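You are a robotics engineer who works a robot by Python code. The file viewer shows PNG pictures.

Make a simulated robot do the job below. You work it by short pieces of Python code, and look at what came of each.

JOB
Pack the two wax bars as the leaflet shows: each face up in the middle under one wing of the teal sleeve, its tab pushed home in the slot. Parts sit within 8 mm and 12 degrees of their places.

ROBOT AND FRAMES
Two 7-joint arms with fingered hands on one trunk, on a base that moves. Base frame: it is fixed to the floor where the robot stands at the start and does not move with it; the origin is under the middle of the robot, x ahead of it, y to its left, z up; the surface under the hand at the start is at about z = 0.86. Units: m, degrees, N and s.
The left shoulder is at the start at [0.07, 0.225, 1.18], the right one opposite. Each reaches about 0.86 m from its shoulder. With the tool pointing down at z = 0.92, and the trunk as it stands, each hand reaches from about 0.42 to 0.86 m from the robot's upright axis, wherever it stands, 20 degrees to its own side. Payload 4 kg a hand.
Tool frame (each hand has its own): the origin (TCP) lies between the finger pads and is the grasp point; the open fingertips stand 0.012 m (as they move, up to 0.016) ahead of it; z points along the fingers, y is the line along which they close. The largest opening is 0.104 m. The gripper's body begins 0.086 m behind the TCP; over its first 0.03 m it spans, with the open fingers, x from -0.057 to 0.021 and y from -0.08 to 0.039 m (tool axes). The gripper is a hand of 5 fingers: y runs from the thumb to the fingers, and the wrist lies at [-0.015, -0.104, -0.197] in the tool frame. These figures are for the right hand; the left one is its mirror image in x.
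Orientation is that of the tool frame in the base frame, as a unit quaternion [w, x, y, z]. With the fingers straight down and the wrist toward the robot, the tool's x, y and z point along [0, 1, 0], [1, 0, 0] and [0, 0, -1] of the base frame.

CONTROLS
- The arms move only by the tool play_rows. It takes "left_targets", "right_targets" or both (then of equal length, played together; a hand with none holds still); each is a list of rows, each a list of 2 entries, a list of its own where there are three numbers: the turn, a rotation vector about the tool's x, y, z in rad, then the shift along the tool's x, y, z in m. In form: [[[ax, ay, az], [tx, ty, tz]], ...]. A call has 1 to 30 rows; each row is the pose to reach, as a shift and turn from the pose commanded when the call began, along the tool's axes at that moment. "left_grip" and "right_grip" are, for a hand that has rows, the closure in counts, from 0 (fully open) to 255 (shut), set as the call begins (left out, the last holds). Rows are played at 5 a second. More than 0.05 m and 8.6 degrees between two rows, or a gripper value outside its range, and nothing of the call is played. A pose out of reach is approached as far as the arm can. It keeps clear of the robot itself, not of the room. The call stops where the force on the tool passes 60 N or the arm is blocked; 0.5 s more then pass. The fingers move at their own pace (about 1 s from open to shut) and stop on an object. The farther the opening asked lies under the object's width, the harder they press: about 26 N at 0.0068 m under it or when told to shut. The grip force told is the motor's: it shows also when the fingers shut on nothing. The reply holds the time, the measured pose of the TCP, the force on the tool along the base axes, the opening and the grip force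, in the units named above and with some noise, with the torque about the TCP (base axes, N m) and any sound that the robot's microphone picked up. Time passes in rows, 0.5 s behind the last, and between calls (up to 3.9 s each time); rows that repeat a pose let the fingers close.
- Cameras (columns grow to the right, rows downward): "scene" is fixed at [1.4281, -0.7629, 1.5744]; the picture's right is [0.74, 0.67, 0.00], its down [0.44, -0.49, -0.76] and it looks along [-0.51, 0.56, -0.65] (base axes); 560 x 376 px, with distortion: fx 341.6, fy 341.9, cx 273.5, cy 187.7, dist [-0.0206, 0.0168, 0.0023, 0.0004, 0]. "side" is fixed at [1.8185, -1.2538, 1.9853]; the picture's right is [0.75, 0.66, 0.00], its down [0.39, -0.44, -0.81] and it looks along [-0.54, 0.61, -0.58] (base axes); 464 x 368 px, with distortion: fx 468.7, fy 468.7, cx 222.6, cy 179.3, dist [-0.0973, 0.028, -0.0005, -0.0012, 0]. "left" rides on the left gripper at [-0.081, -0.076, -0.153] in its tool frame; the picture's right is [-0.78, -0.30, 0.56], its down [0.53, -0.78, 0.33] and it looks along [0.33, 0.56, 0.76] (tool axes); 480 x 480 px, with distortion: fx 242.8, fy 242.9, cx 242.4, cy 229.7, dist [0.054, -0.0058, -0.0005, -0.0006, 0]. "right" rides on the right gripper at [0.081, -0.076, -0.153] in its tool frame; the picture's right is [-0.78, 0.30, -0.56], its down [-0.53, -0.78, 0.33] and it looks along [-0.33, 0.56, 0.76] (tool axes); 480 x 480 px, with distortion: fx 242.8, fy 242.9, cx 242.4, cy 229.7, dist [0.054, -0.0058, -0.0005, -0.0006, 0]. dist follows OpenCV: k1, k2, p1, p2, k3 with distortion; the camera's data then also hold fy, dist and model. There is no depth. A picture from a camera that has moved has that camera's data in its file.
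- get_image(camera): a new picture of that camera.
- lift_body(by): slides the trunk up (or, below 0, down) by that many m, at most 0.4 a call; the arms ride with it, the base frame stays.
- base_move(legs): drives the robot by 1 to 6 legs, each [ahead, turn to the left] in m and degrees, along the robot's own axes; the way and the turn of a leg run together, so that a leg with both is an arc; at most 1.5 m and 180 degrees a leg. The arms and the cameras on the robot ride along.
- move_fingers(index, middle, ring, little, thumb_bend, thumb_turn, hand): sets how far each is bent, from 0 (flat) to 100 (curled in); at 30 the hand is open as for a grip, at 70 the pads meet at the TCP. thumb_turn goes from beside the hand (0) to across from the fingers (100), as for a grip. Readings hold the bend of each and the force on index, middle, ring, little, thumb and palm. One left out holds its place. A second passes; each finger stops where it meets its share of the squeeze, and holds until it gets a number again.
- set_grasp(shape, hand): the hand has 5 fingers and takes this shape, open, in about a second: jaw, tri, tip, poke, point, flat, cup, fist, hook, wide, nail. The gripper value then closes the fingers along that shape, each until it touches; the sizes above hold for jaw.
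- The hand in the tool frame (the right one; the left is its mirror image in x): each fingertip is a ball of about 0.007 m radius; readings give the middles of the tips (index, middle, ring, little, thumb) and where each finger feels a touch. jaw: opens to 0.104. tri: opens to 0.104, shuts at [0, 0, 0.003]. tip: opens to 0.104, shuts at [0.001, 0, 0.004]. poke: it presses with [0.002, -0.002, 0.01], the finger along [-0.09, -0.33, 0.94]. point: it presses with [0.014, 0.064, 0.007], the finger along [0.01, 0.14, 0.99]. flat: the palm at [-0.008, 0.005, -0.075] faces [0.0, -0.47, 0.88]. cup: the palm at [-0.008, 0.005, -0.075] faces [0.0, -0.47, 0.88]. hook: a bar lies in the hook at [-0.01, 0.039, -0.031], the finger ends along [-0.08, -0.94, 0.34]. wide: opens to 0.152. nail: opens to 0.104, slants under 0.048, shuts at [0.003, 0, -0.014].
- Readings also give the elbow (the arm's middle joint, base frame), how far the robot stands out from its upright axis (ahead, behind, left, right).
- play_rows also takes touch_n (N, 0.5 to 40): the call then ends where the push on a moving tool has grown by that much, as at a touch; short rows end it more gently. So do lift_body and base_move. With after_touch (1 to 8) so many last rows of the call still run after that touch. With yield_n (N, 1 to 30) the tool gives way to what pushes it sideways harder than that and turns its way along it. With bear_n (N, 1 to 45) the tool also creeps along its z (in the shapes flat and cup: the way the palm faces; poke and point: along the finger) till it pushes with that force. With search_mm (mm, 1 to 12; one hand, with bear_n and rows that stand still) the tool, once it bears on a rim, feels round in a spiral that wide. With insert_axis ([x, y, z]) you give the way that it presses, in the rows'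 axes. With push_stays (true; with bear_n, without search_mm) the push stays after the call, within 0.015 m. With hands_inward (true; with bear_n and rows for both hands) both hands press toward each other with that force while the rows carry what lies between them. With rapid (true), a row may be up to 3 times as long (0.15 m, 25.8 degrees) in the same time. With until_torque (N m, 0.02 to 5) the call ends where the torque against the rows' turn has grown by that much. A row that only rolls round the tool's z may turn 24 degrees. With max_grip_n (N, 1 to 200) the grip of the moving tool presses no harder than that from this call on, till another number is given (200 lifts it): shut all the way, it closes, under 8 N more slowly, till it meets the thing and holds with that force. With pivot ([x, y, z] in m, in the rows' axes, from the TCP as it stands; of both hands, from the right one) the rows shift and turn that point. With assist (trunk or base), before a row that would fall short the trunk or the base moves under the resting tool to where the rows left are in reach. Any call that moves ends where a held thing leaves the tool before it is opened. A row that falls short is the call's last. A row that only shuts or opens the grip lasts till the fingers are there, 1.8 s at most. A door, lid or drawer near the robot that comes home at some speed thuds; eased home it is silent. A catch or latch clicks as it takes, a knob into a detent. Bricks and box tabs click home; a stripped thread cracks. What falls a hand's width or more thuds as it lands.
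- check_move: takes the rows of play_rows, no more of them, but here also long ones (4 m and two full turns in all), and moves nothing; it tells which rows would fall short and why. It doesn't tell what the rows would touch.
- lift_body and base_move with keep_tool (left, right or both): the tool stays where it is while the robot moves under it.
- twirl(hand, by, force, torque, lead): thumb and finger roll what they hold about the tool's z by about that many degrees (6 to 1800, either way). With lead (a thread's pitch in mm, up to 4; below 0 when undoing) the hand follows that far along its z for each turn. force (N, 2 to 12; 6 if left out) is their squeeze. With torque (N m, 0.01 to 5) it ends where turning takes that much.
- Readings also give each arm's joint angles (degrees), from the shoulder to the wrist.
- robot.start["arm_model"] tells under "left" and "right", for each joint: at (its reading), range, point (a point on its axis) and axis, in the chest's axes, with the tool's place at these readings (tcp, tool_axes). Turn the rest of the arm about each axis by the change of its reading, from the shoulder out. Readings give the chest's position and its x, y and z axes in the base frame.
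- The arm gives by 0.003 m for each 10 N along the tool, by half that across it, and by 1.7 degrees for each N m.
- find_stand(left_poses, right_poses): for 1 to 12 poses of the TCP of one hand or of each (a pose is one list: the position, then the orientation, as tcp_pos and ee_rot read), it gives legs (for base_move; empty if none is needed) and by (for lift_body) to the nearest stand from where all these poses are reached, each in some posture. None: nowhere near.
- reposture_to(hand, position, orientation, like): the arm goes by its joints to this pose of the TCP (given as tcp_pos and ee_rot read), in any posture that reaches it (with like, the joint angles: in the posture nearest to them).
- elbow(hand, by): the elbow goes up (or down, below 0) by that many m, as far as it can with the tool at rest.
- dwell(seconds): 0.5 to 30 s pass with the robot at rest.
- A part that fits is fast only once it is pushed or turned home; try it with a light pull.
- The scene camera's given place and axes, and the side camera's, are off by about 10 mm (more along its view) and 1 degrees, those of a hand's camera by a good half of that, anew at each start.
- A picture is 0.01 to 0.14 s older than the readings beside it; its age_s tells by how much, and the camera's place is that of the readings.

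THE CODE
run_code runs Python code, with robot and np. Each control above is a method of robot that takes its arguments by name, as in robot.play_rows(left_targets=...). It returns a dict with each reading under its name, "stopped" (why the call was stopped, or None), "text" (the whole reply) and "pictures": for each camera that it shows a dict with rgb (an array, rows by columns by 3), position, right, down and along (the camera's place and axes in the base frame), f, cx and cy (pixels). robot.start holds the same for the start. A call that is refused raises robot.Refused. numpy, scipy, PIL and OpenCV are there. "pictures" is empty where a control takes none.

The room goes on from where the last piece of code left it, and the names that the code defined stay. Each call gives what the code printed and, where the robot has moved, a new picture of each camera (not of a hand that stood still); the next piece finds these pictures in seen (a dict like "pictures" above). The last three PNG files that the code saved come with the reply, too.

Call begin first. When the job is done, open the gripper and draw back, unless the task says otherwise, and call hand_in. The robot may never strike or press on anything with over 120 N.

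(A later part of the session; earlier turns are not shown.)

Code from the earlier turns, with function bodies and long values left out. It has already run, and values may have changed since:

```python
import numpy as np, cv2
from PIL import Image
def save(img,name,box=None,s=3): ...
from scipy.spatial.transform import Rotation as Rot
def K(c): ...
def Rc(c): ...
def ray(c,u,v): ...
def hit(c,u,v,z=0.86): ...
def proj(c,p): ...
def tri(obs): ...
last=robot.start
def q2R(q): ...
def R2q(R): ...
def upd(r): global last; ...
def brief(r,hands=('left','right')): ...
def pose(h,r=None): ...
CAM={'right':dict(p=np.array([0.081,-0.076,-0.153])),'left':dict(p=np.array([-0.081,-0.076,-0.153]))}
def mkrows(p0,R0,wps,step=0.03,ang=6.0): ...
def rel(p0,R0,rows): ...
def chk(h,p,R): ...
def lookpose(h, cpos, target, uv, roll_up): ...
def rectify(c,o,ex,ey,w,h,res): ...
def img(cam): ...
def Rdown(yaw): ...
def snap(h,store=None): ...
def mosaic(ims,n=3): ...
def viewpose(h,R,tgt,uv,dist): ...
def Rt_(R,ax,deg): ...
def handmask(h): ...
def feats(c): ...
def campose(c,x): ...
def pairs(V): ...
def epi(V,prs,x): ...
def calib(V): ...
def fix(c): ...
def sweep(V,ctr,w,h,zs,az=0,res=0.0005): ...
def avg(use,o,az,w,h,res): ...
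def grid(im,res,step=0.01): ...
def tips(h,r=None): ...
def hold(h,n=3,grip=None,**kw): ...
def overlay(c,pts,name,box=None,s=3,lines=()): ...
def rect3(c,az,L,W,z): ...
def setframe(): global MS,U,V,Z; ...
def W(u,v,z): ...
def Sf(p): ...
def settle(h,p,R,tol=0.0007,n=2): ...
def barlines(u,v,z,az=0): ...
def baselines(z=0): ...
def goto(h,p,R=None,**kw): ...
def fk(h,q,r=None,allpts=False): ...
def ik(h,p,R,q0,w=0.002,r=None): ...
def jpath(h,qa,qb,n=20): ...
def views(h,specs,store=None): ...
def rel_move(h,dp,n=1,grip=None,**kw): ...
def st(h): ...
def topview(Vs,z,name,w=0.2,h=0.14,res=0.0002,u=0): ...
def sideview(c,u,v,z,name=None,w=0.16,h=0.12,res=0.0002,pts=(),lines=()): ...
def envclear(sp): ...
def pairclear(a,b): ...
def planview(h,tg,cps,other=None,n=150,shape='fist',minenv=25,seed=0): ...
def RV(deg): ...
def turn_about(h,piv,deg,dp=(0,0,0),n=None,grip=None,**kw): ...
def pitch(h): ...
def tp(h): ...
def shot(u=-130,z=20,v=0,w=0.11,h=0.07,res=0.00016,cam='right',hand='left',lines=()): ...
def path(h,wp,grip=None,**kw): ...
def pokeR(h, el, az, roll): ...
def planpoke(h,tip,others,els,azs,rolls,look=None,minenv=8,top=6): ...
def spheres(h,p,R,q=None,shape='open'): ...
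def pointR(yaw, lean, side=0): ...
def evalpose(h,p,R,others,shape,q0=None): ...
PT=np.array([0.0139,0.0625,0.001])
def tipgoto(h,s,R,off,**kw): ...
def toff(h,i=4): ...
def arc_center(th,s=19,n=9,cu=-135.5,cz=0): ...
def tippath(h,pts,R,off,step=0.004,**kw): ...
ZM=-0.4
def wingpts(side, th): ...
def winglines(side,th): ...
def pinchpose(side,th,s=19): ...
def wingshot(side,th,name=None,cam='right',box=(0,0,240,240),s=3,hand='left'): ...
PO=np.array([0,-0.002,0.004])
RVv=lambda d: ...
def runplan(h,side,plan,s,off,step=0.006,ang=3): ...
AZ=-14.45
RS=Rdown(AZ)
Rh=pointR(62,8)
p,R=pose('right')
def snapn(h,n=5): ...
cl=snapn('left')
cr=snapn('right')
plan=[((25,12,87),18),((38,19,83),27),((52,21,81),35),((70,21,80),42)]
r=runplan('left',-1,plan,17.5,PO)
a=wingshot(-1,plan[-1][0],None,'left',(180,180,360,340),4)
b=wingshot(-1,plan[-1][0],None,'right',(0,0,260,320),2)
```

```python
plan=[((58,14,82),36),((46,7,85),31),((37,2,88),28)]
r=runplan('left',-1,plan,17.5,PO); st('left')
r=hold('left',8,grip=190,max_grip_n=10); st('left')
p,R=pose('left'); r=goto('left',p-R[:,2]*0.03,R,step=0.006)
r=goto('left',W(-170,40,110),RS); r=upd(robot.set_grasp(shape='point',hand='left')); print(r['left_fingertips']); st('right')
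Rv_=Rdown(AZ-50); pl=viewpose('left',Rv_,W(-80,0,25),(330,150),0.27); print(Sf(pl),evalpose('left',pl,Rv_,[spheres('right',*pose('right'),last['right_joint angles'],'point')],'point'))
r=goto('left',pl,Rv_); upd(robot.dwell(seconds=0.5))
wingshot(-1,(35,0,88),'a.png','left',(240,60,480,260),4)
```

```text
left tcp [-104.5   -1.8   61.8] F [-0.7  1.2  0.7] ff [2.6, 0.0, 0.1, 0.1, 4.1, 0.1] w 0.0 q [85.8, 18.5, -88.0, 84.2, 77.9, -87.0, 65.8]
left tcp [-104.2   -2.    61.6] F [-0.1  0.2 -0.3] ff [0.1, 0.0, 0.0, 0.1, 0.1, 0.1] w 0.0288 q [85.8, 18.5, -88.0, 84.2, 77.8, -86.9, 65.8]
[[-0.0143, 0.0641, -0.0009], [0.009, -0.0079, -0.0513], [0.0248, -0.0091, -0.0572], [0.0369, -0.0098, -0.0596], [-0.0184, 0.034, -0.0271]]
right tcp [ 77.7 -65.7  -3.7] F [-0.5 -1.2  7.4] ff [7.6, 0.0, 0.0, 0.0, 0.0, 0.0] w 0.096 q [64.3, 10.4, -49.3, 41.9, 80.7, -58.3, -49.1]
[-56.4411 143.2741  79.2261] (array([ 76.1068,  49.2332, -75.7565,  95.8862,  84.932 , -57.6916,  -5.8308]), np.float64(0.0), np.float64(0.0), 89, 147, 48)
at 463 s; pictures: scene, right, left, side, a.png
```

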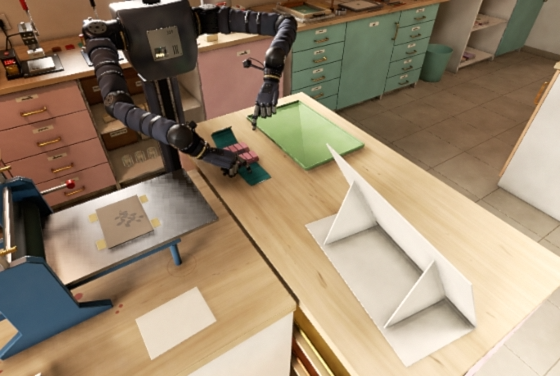

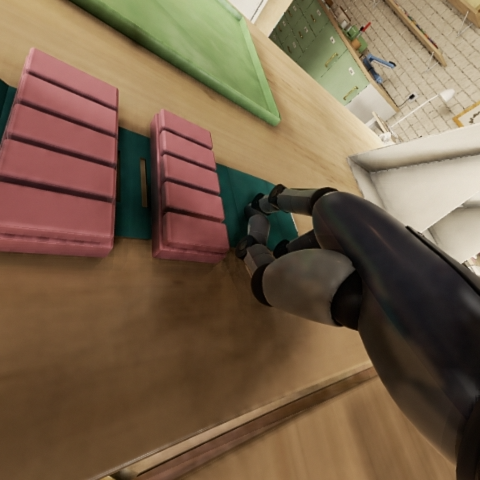

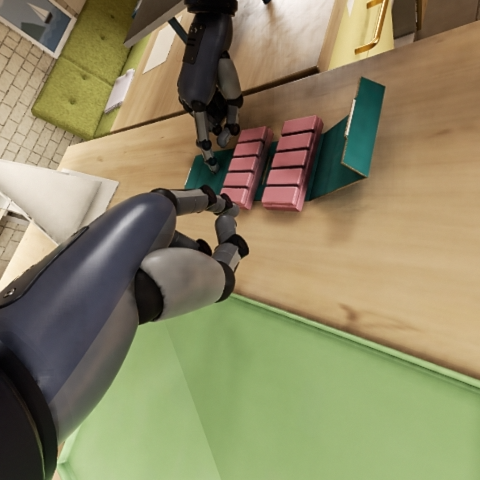

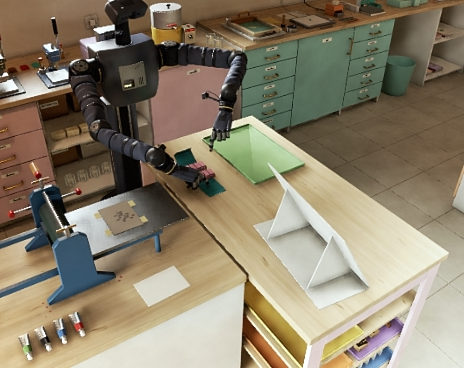

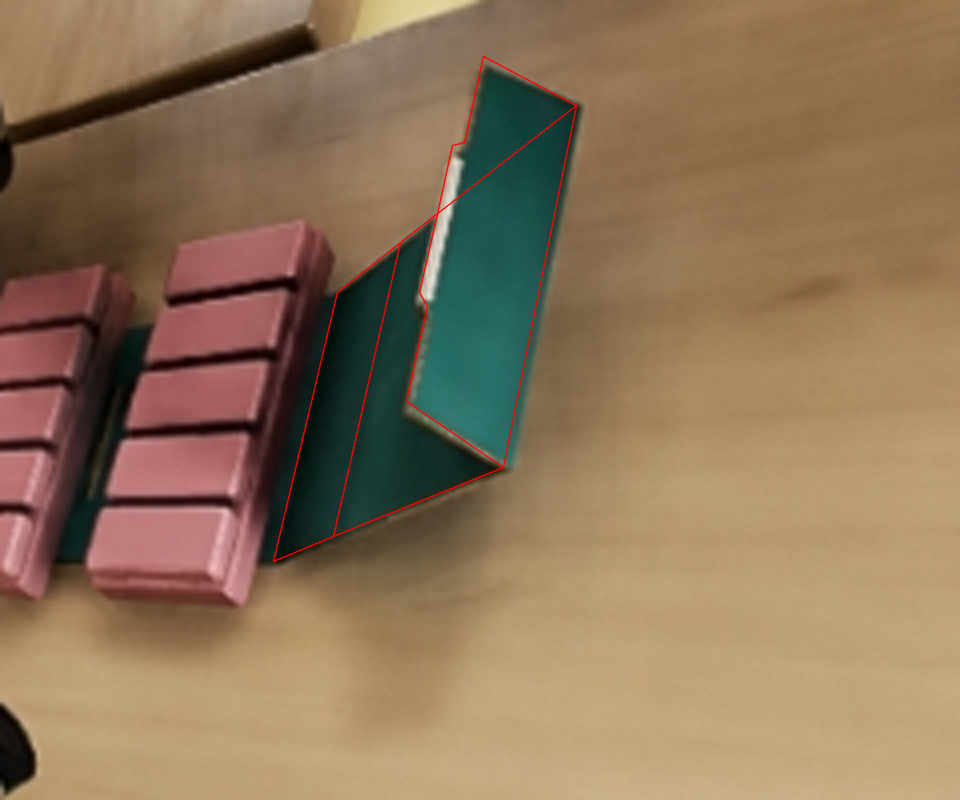

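```python
PL=np.array(last['left_fingertips'][0]); Rq=RV(-15)@RS
def pushc(side,th,s,n=8.3,clip=25):
    q=wingpts(side,th); d=(q[2]-q[1])/51.3; a=np.radians(max(th[0]+th[1],90-clip))
    return q[1]+d*s+n*np.array([side*np.sin(a),-np.cos(a)])
def pushpath(h,side,pl,R,off,v=0,step=0.004,**kw):
    pts=[(pushc(side,th,s)[0],v,pushc(side,th,s)[1]) for th,s in pl]; return tippath(h,pts,R,off,step=step,**kw)
c0=pushc(-1,(35,0,88),48); print(c0)
tippath('left',[(-150,60,110),(-150,0,80),(c0[0]-12,0,c0[1])],Rq,PL,step=0.02); st('left')
pl=[((35,0,88),48),((45,6,88),48),((55,12,88),48),((66,19,88),48),((78,22,88),47),((88,23,88),46)]
pushpath('left',-1,pl,Rq,PL); upd(robot.dwell(seconds=0.5)); st('left'); tp('left'); toff('left',0); st('right')
def two(side,th,name='a.png',lb=(170,110,370,310),rb=(0,0,260,260),hand='left'):
    a=wingshot(side,th,None,'left',lb,780/(lb[3]-lb[1]),hand); b=wingshot(side,th,None,'right',rb,780/(rb[3]-rb[1]),hand)
    Image.fromarray(np.hstack([a[:779],b[:779]])).save(name)
two(-1,pl[-1][0])
```

```text
[-126.8939   38.3649]
left tcp [-201.8   14.8   22.7] F [-0.6  0.2 -0.2] ff [0.1, 0.0, 0.0, 0.0, 0.1, 0.0] w 0.096 q [72.9, 26.5, -100.6, 132.0, 16.4, -101.5, 103.1]
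left tcp [-111.2   14.1   54.9] F [-0.7  0.8  1. ] ff [0.5, 0.0, 0.0, 0.0, 0.0, 0.0] w 0.0 q [78.1, 27.8, -94.7, 118.8, 23.8, -89.3, 93.9]
  tips [[-49.6, 0.2, 71.4], [-88.1, -3.6, 88.5]] pitch -15.0 touch [[-0.0105, 0.0701, 0.0053], None, None, None, None]
   contact [-42.1   3.7  67.9] rel tip [ 7.5  3.4 -3.4]
right tcp [ 79.2 -66.5  -3.5] F [0.2 0.1 8.9] ff [8.6, 0.1, 0.1, 0.0, 0.1, 0.0] w 0.096 q [64.1, 10.2, -48.9, 41.7, 80.5, -58.2, -49.4]
at 474 s; pictures: scene, left, side, a.png
```

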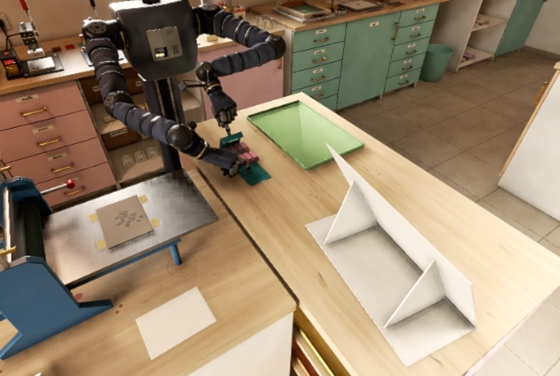

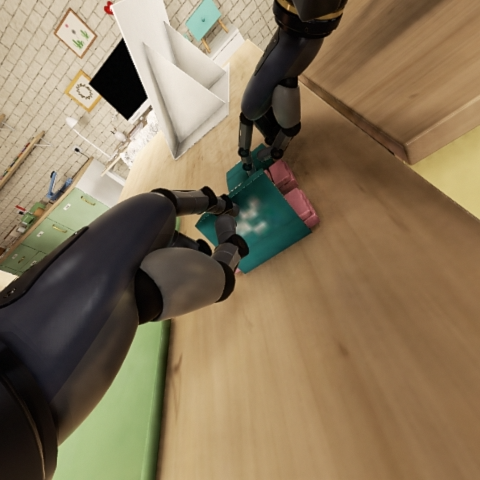

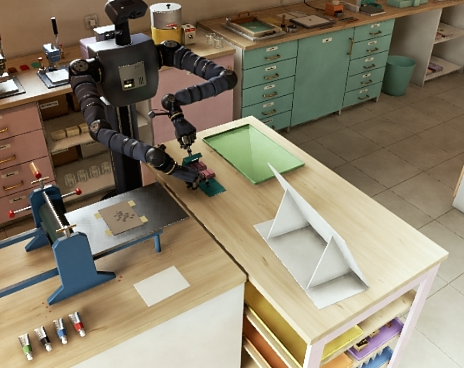

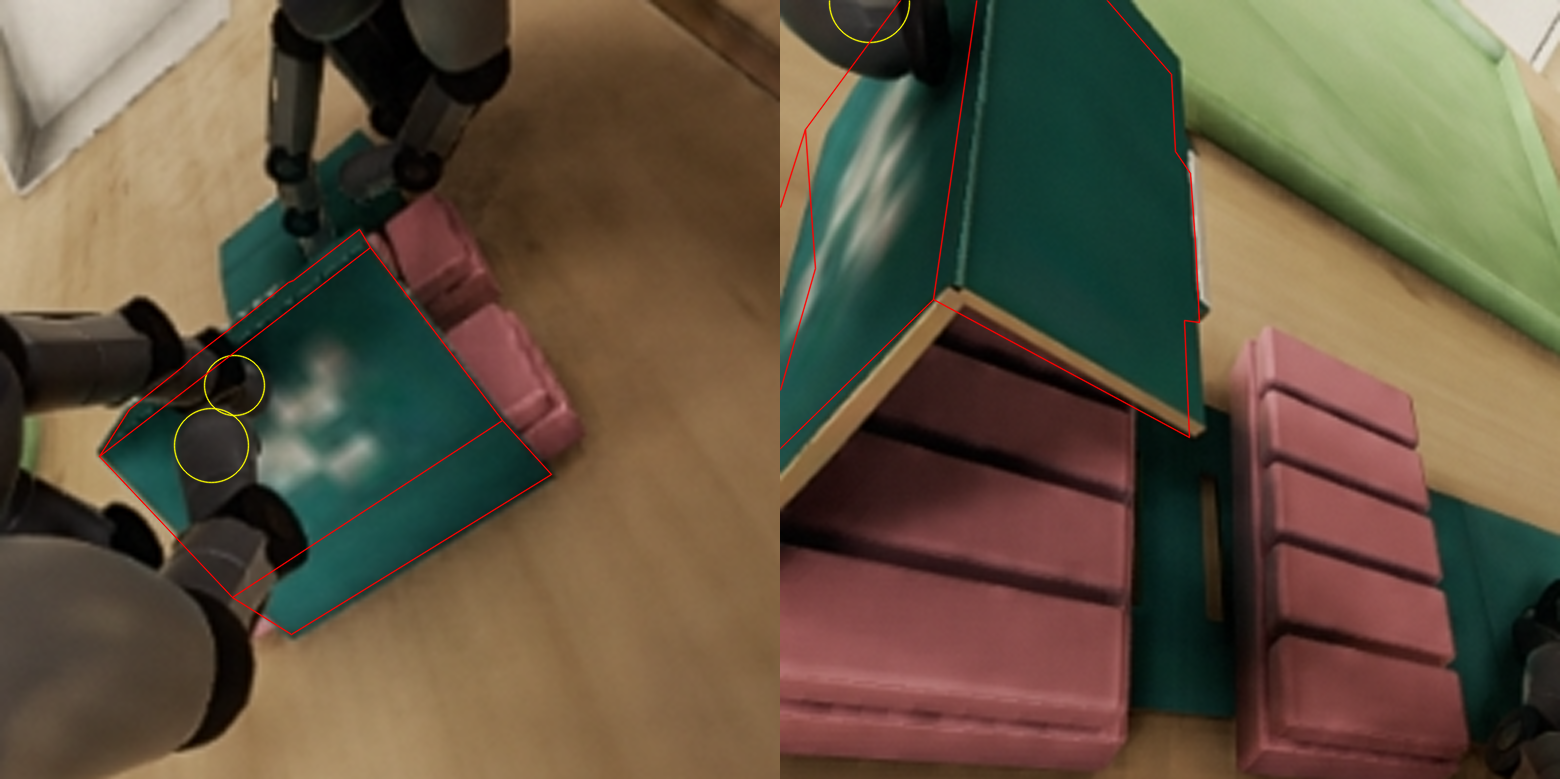

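```python
pl=[((88,30,88),45),((88,38,88),44),((88,46,88),43)]
pushpath('left',-1,pl,Rq,PL,step=0.003); upd(robot.dwell(seconds=0.5)); st('left'); tp('left'); toff('left',0)
two(-1,pl[-1][0])
```

```text
left tcp [-97.9  14.2  43.6] F [ 0.1 -1.1  0.2] ff [0.5, 0.0, 0.0, 0.0, 0.1, 0.0] w 0.096 q [77.1, 28.0, -94.8, 115.7, 23.0, -86.1, 93.0]
  tips [[-38.3, 0.3, 60.8], [-74.8, -3.4, 77.3]] pitch -15.0 touch [[-0.0106, 0.0681, 0.0045], None, None, None, None]
   contact [-30.9   3.5  56.9] rel tip [ 7.4  3.2 -3.9]
at 476 s; pictures: scene, right, left, side, a.png
```

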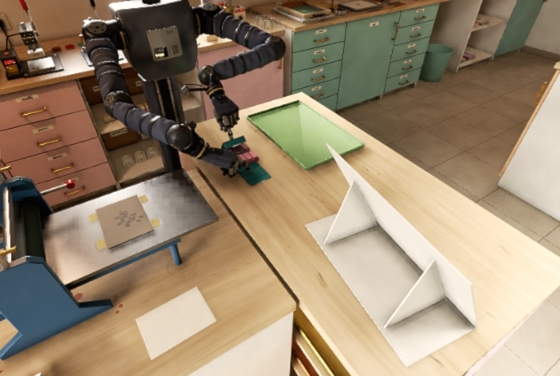

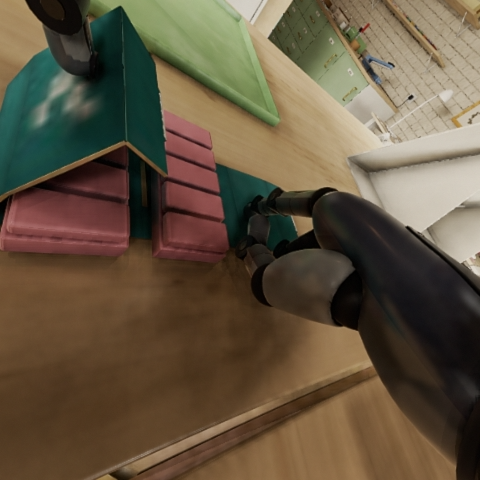

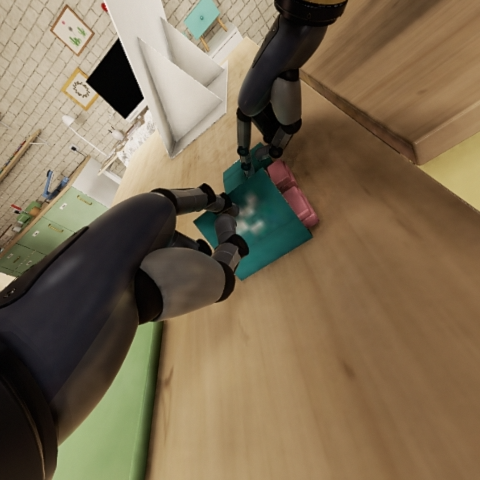

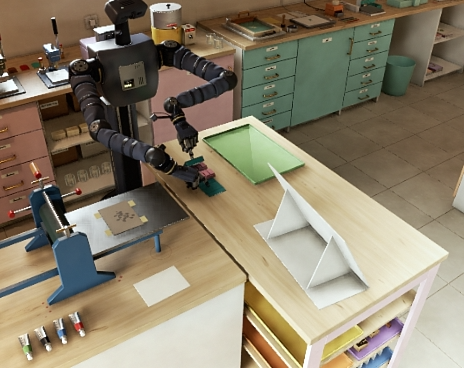

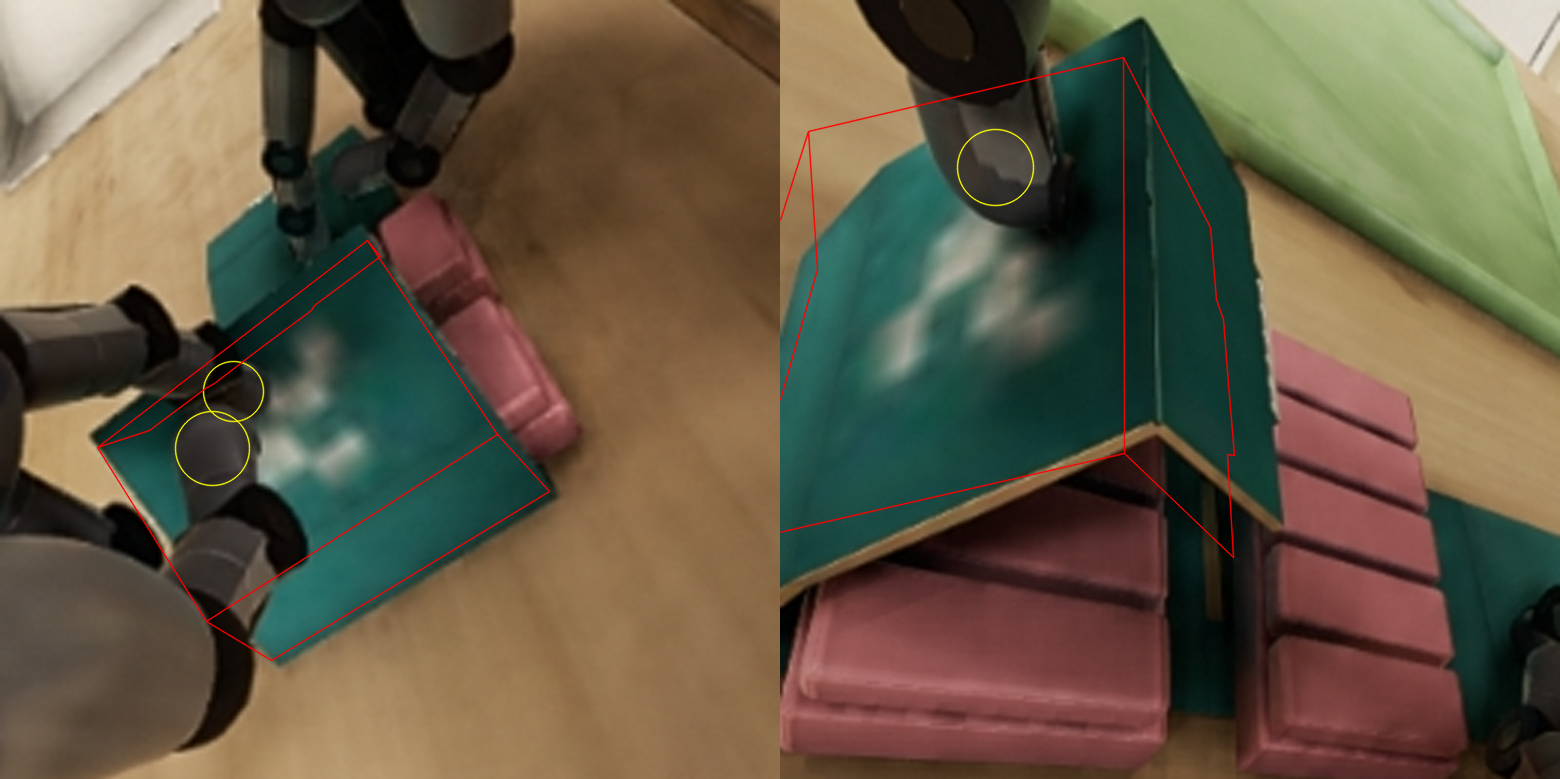

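```python
tippath('left',[(-50,0,68),(-70,0,72),(-95,0,70),(-110,0,72)],Rq,PL,step=0.005)
tipgoto('left',(-125,30,115),Rq,PL,step=0.015)
def pointRL(yaw,lean,side=0): return pointR(yaw,lean,side)
oth=[spheres('right',*pose('right'),last['right_joint angles'],'point')]
for yaw in (-60,-75,-90):
  for lean in (10,20):
    R=pointRL(yaw,lean)
    for s in [(-80,0,83),(-12,0,34)]:
        p=W(*s)-R@PL; e=evalpose('left',p,R,oth,'point'); print(yaw,lean,s,e[0].round(),[float(x) for x in e[1:]],'cam',Sf(p+R@CAM['left']['p']).round())
Rl=pointRL(-75,18)
tipgoto('left',(-35,70,110),Rl,PL,via=[(W(-110,70,130)-Rl@PL,Rl)]); upd(robot.dwell(seconds=0.5)); st('left'); st('right')
two(-1,(75,0,88),lb=(200,100,440,340))
```

```text
-60 10 (-80, 0, 83) [ 66.  47. -69. 106.  80. -51.  -7.] [0.0, 0.0, 68.0, 101.0, 38.0] cam [-220.  108.  209.]
-60 10 (-12, 0, 34) [ 59.  36. -62.  86.  81. -52. -22.] [0.0, 0.0, 19.0, 88.0, 58.0] cam [-152.  108.  160.]
-60 20 (-80, 0, 83) [ 60.  51. -68. 107.  82. -37. -13.] [0.0, 0.0, 62.0, 105.0, 37.0] cam [-229.  125.  179.]
-60 20 (-12, 0, 34) [ 50.  37. -54.  87.  85. -45. -32.] [0.0, 0.0, 10.0, 92.0, 57.0] cam [-161.  125.  130.]
-75 10 (-80, 0, 83) [ 56.  37. -50.  93.  89. -68. -34.] [0.0, 0.0, 68.0, 101.0, 47.0] cam [-187.  141.  209.]
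-75 10 (-12, 0, 34) [ 56.  27. -47.  71.  87. -69. -49.] [0.0, 0.0, 19.0, 78.0, 46.0] cam [-119.  141.  160.]
-75 20 (-80, 0, 83) [ 106.   40. -130.   93.   -3.   26.   89.] [0.0, 0.0, 59.0, 105.0, 17.0] cam [-192.  160.  179.]
-75 20 (-12, 0, 34) [  93.   32. -124.   70.   -3.   35.   85.] [0.0, 0.0, 10.0, 82.0, 23.0] cam [-124.  160.  130.]
-90 10 (-80, 0, 83) [ 57.  27. -42.  79.  92. -83. -54.] [0.0, 0.0, 68.0, 100.0, 32.0] cam [-147.  164.  209.]
-90 10 (-12, 0, 34) [ 62.  17. -42.  51.  89. -83. -71.] [0.0, 0.0, 19.0, 61.0, 32.0] cam [-79. 164. 160.]
-90 20 (-80, 0, 83) [ 100.   35. -124.   77.   -7.   47.   84.] [0.0, 0.0, 59.0, 105.0, 23.0] cam [-147.  183.  179.]
-90 20 (-12, 0, 34) [  88.   22. -121.   47.   -5.   61.   79.] [0.0, 0.0, 10.0, 64.0, 26.0] cam [-79. 183. 130.]
left tcp [-35.  131.8  90.4] F [-0.1  0.4  0.1] ff [0.0, 0.0, 0.1, 0.1, 0.0, 0.1] w 0.0 q [81.4, 48.3, -87.4, 79.6, 132.5, -50.5, -63.5]
right tcp [ 78.9 -67.1  -4.5] F [-0.5  0.3  8.6] ff [8.0, 0.0, 0.0, 0.0, 0.1, 0.1] w 0.0001 q [64.3, 10.2, -49.0, 41.6, 80.6, -58.3, -49.4]
at 486 s; pictures: scene, left, side, a.png
```

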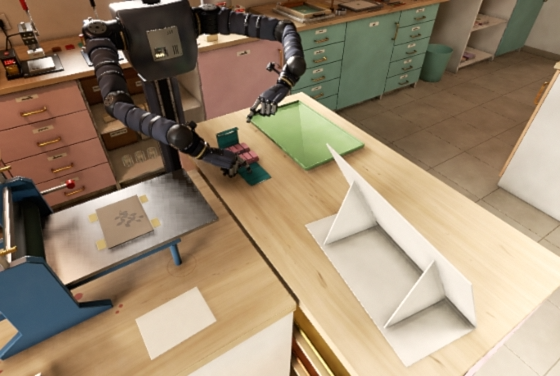

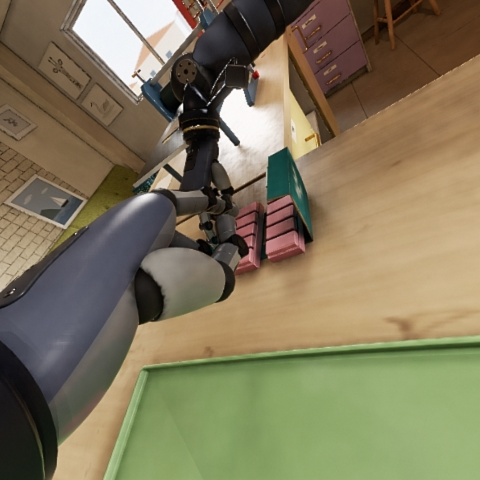

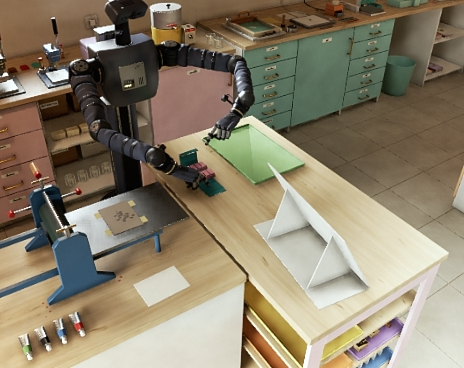

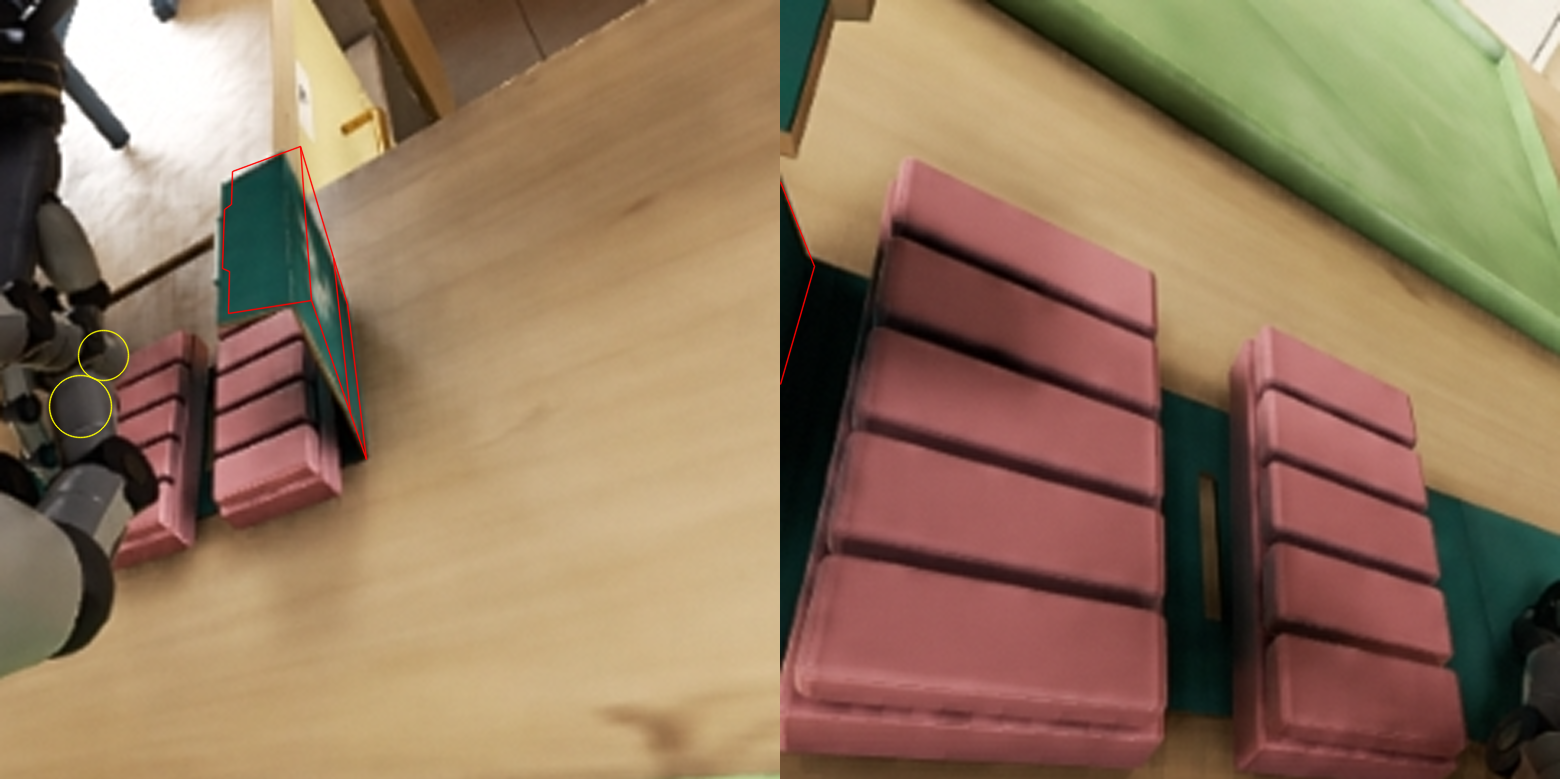

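```python
Rl=pointRL(-75,15)
tippath('left',[(-15,30,70),(-20,0,40)],Rl,PL,step=0.012)
tipgoto('left',(-20,0,22),Rl,PL,step=0.002,touch_n=1.5); st('left'); tp('left'); toff('left',0)
def barview(name,z=20.5):
    a=grid(avg([fix(snap('right'))],W(0,0,z),AZ,0.16,0.13,0.0002),0.0002); b=grid(avg([fix(snap('left'))],W(0,0,z),AZ,0.16,0.13,0.0002),0.0002)
    Image.fromarray(np.hstack([a,b])).save(name)
barview('a.png')
r=rel_move('left',[-7.5,0,0],6,bear_n=2); st('left'); tp('left')
barview('b.png')
```

```text
STOPPED stopped in row 8 (left hand): the force on the tool changed by as much as was asked; the commanded pose now lies on the row's line, as far along as the tool got
left tcp [-22.7  60.4  10.7] F [0.3 0.3 1.6] ff [1.1, 0.0, 0.0, 0.0, 0.0, 0.0] w 0.096 q [77.9, 36.6, -93.3, 73.9, 129.1, -41.1, -62.2]
  tips [[-21.1, -2.5, 26.7], [-33.8, 33.5, 44.3]] pitch -4.3 touch [[-0.0137, 0.0606, 0.0048], None, None, None, None]
   contact [-20.4  -0.9  21.8] rel tip [ 0.7  1.6 -4.9]
left tcp [-30.2  60.2   9.7] F [ 0.9 -0.2  1.6] ff [1.9, 0.1, 0.1, 0.0, 0.0, 0.1] w 0.0 q [77.9, 37.6, -93.7, 75.9, 128.3, -40.3, -60.9]
  tips [[-27.6, -3.1, 27.3], [-40.9, 33.3, 43.4]] pitch -3.8 touch [[-0.0145, 0.0634, 0.0052], None, None, None, None]
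at 492 s; pictures: scene, left, side, a.png, b.png
```

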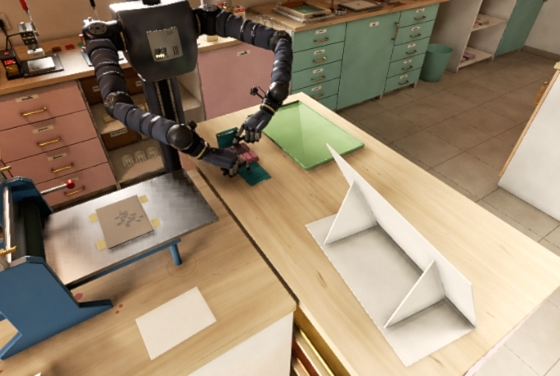

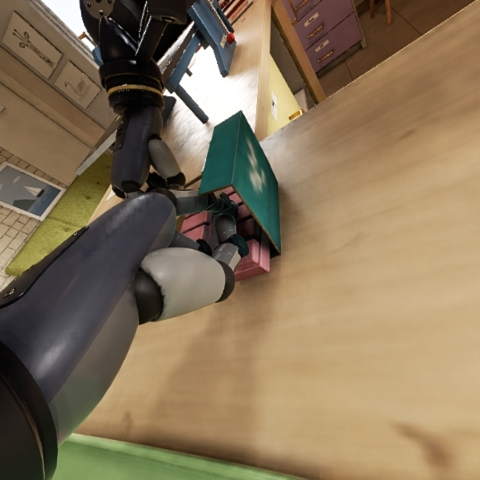

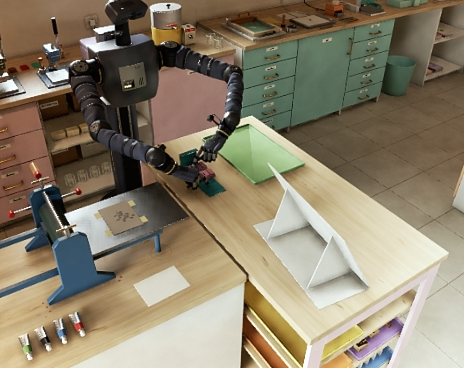

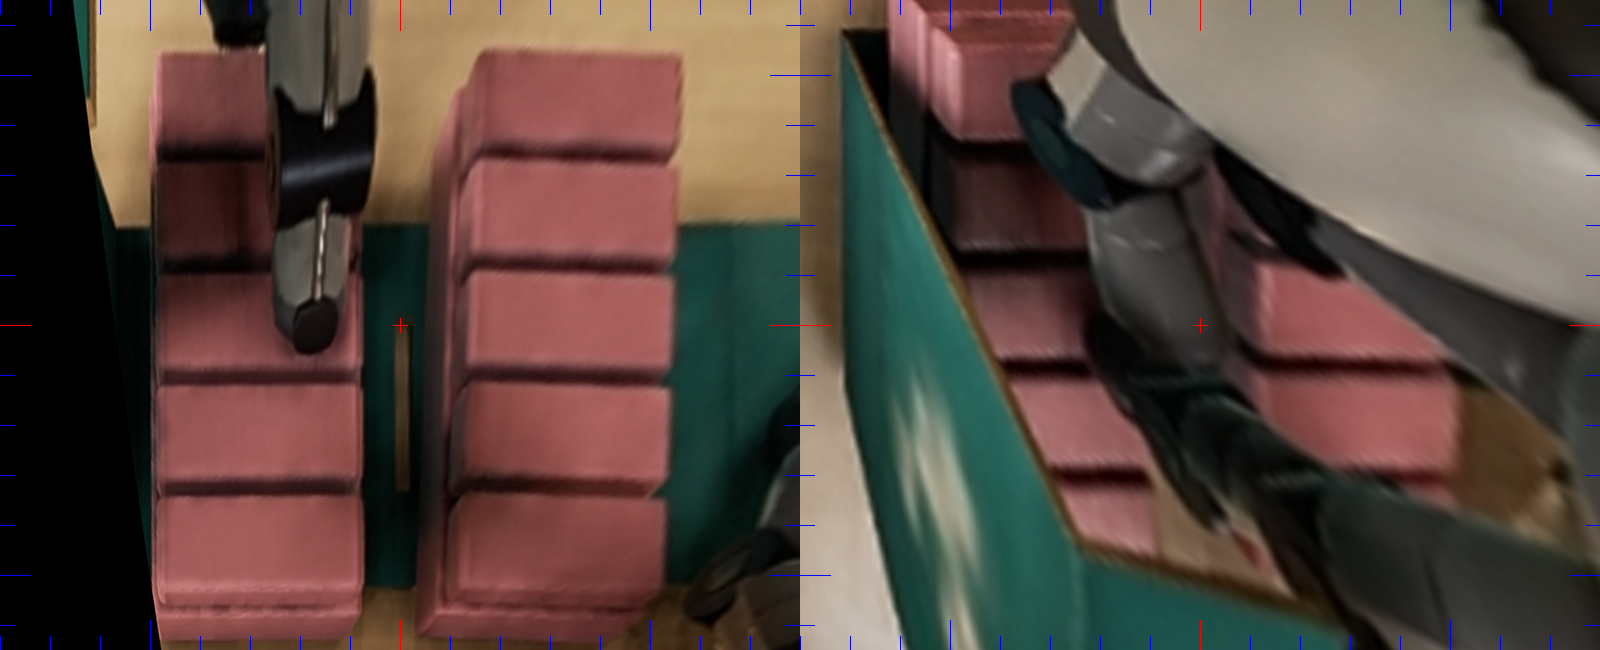

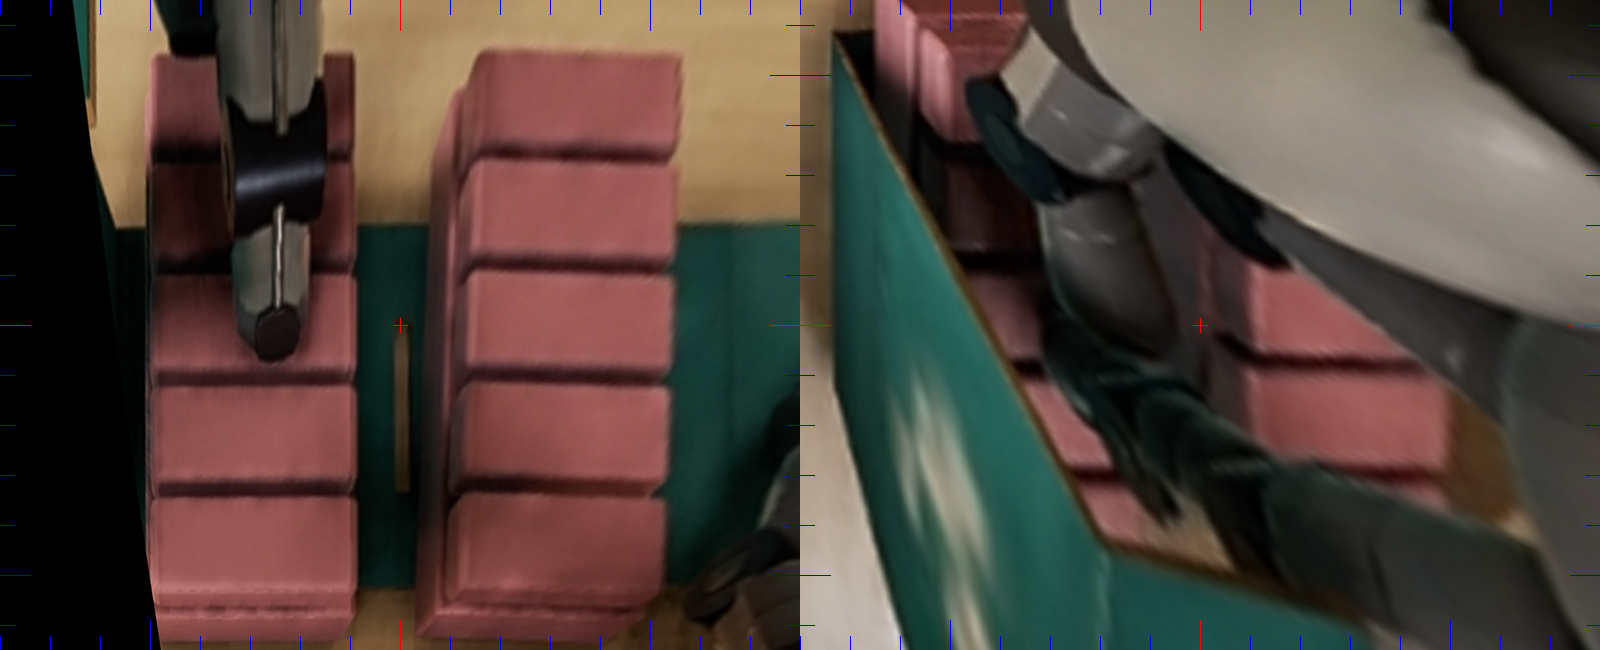

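```python
rel_move('left',[0,0,10],3)
Rl=pointRL(-80,8); PL=np.array(last['left_fingertips'][0])
tippath('left',[(-10,0,42),(0.5,0,36)],Rl,PL,step=0.008)
tipgoto('left',(0.5,0,15),Rl,PL,step=0.002,touch_n=1.5); st('left'); tp('left'); toff('left',0)
a=grid(avg([fix(snap('right'))],W(0,0,20.5),AZ,0.16,0.13,0.0002),0.0002)
r=rel_move('left',[-6,0,0],6); st('left'); tp('left'); toff('left',0)
b=grid(avg([fix(snap('right'))],W(0,0,20.5),AZ,0.16,0.13,0.0002),0.0002)
Image.fromarray(np.hstack([a,b])).save('a.png')
```

```text
left tcp [ 5.  62.3  6.7] F [ 0.  -0.5 -0.1] ff [0.0, 0.1, 0.0, 0.0, 0.0, 0.0] w 0.0961 q [80.0, 28.0, -94.0, 59.6, 128.3, -52.0, -66.2]
  tips [[2.1, -0.5, 16.2], [-7.5, 32.6, 37.4]] pitch -1.6 touch None
left tcp [-1.1 63.   8.8] F [0.2 0.4 0. ] ff [0.1, 0.1, 0.1, 0.1, 0.1, 0.0] w 0.0 q [80.2, 29.4, -94.3, 62.4, 127.6, -51.0, -64.8]
  tips [[-3.9, -0.8, 17.8], [-13.6, 33.3, 39.5]] pitch -1.6 touch None
at 499 s; pictures: scene, right, left, side, a.png
```

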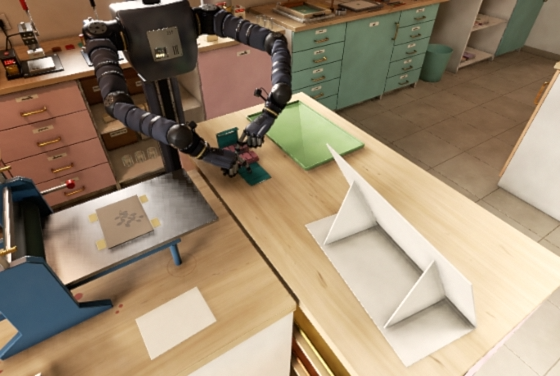

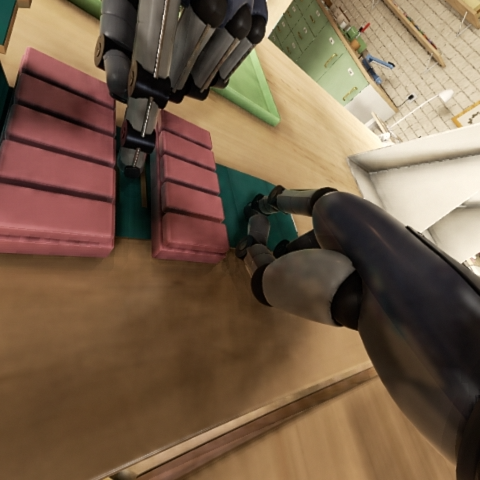

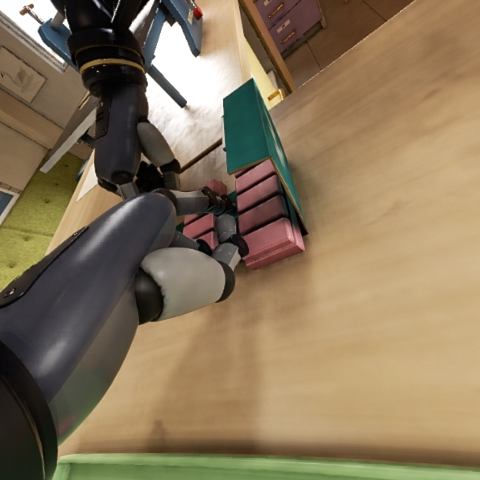

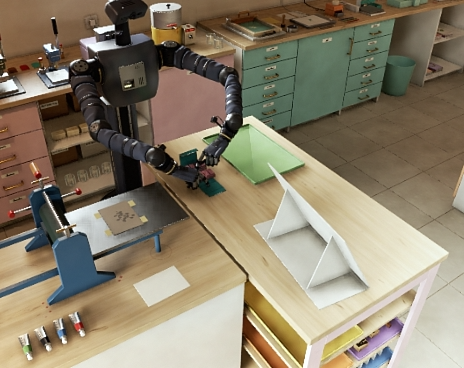

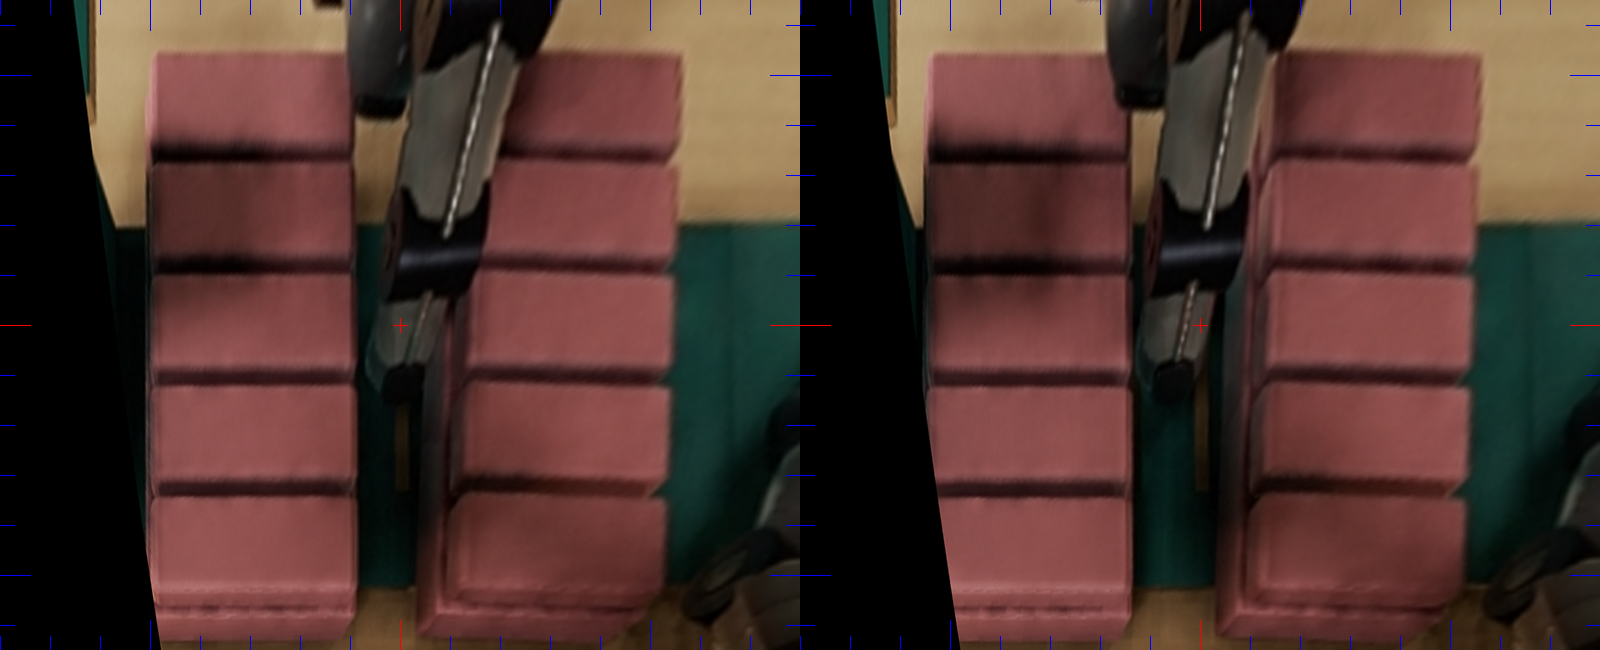

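```python
rel_move('left',[2.5,0,0],2); rel_move('left',[0,0,30],5)
Rl=pointRL(-80,15)
tippath('left',[(-5,10,70),(-10,10,110),(-40,20,110)],Rl,PL,step=0.012); upd(robot.dwell(seconds=0.5)); st('left')
def profile(cam,vv,u,z,name=None,ths=(),side=-1,w=0.13,h=0.11,res=0.00015,hand='left',c=None):
    c=c or fix(snap(cam)); ls=[wingpts(side,t).tolist() for t in ths]
    return sideview(c,u,vv,z,name,w,h,res,(),ls+[[(-59,ZM),(59,ZM)]])
profile('left',42,-45,40,'a.png',[(75,4,88)])
```

```text
left tcp [-37.1  81.4  96.8] F [-0.1 -0.7 -0.3] ff [0.0, 0.0, 0.1, 0.1, 0.1, 0.0] w 0.0 q [85.9, 41.1, -91.0, 78.0, 131.0, -52.1, -60.0]
at 504 s; pictures: scene, left, side, a.png
```

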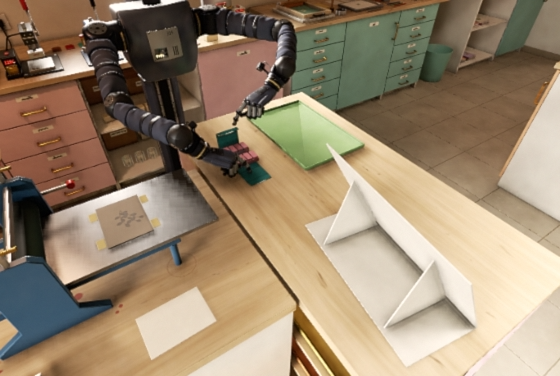

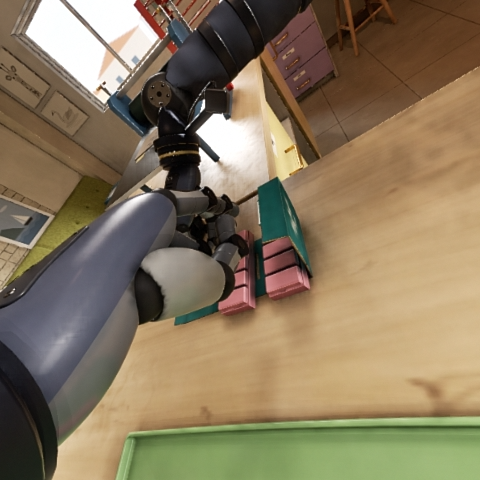

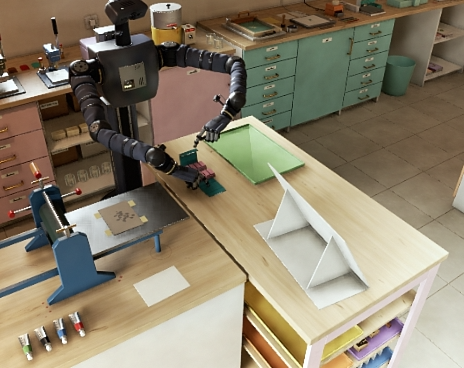

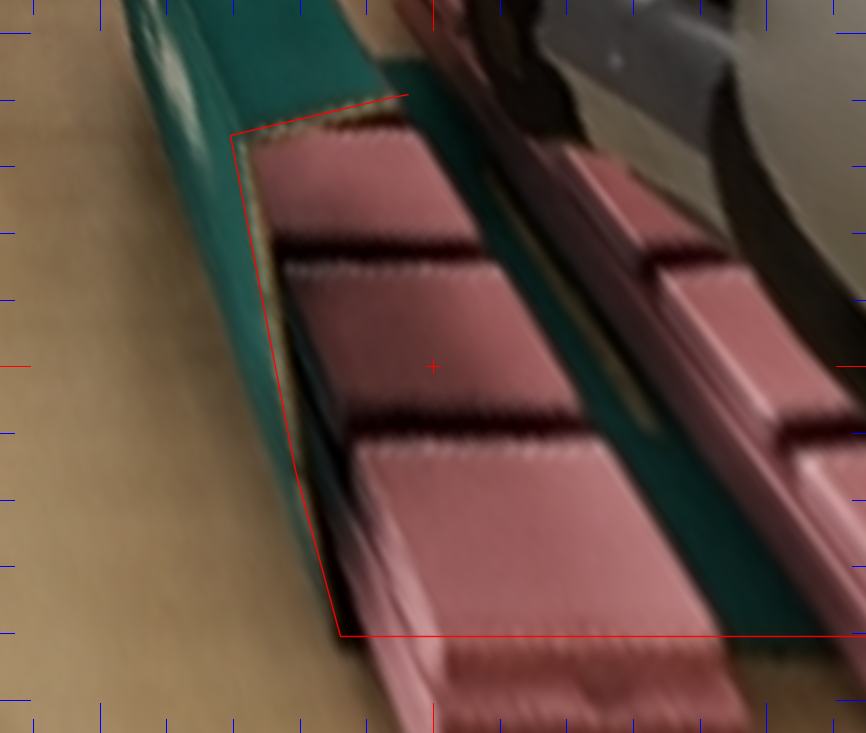

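```python
tipgoto('left',(-73.5,0,92),Rl,PL,step=0.01); upd(robot.dwell(seconds=0.5))
def ff(h,i=0): return last[h+'_finger forces'][i]
ims=[]
for k in range(14):
    rel_move('left',[0,0,-1.2],1)
    if ff('left')>0.3: break
st('left'); tp('left'); toff('left',0)
ims.append(profile('left',42,-45,45,None,[(77,3,88)],res=0.0002))
ims.append(profile('left',0,-60,65,None,[(77,3,88)],res=0.0002))
Image.fromarray(mosaic(ims,2)).save('a.png')
```

```text
left tcp [-69.6  60.6  66.7] F [-0.2  0.7  0.8] ff [0.7, 0.0, 0.0, 0.0, 0.0, 0.0] w 0.0 q [82.8, 43.2, -92.2, 86.7, 126.7, -44.7, -56.5]
  tips [[-73.3, -1.6, 83.2], [-83.0, 35.0, 100.4]] pitch -2.7 touch [[-0.0131, 0.0619, 0.0058], None, None, None, None]
   contact [-72.   -2.   77.3] rel tip [ 1.3 -0.3 -5.9]
at 510 s; pictures: scene, left, side, a.png
```

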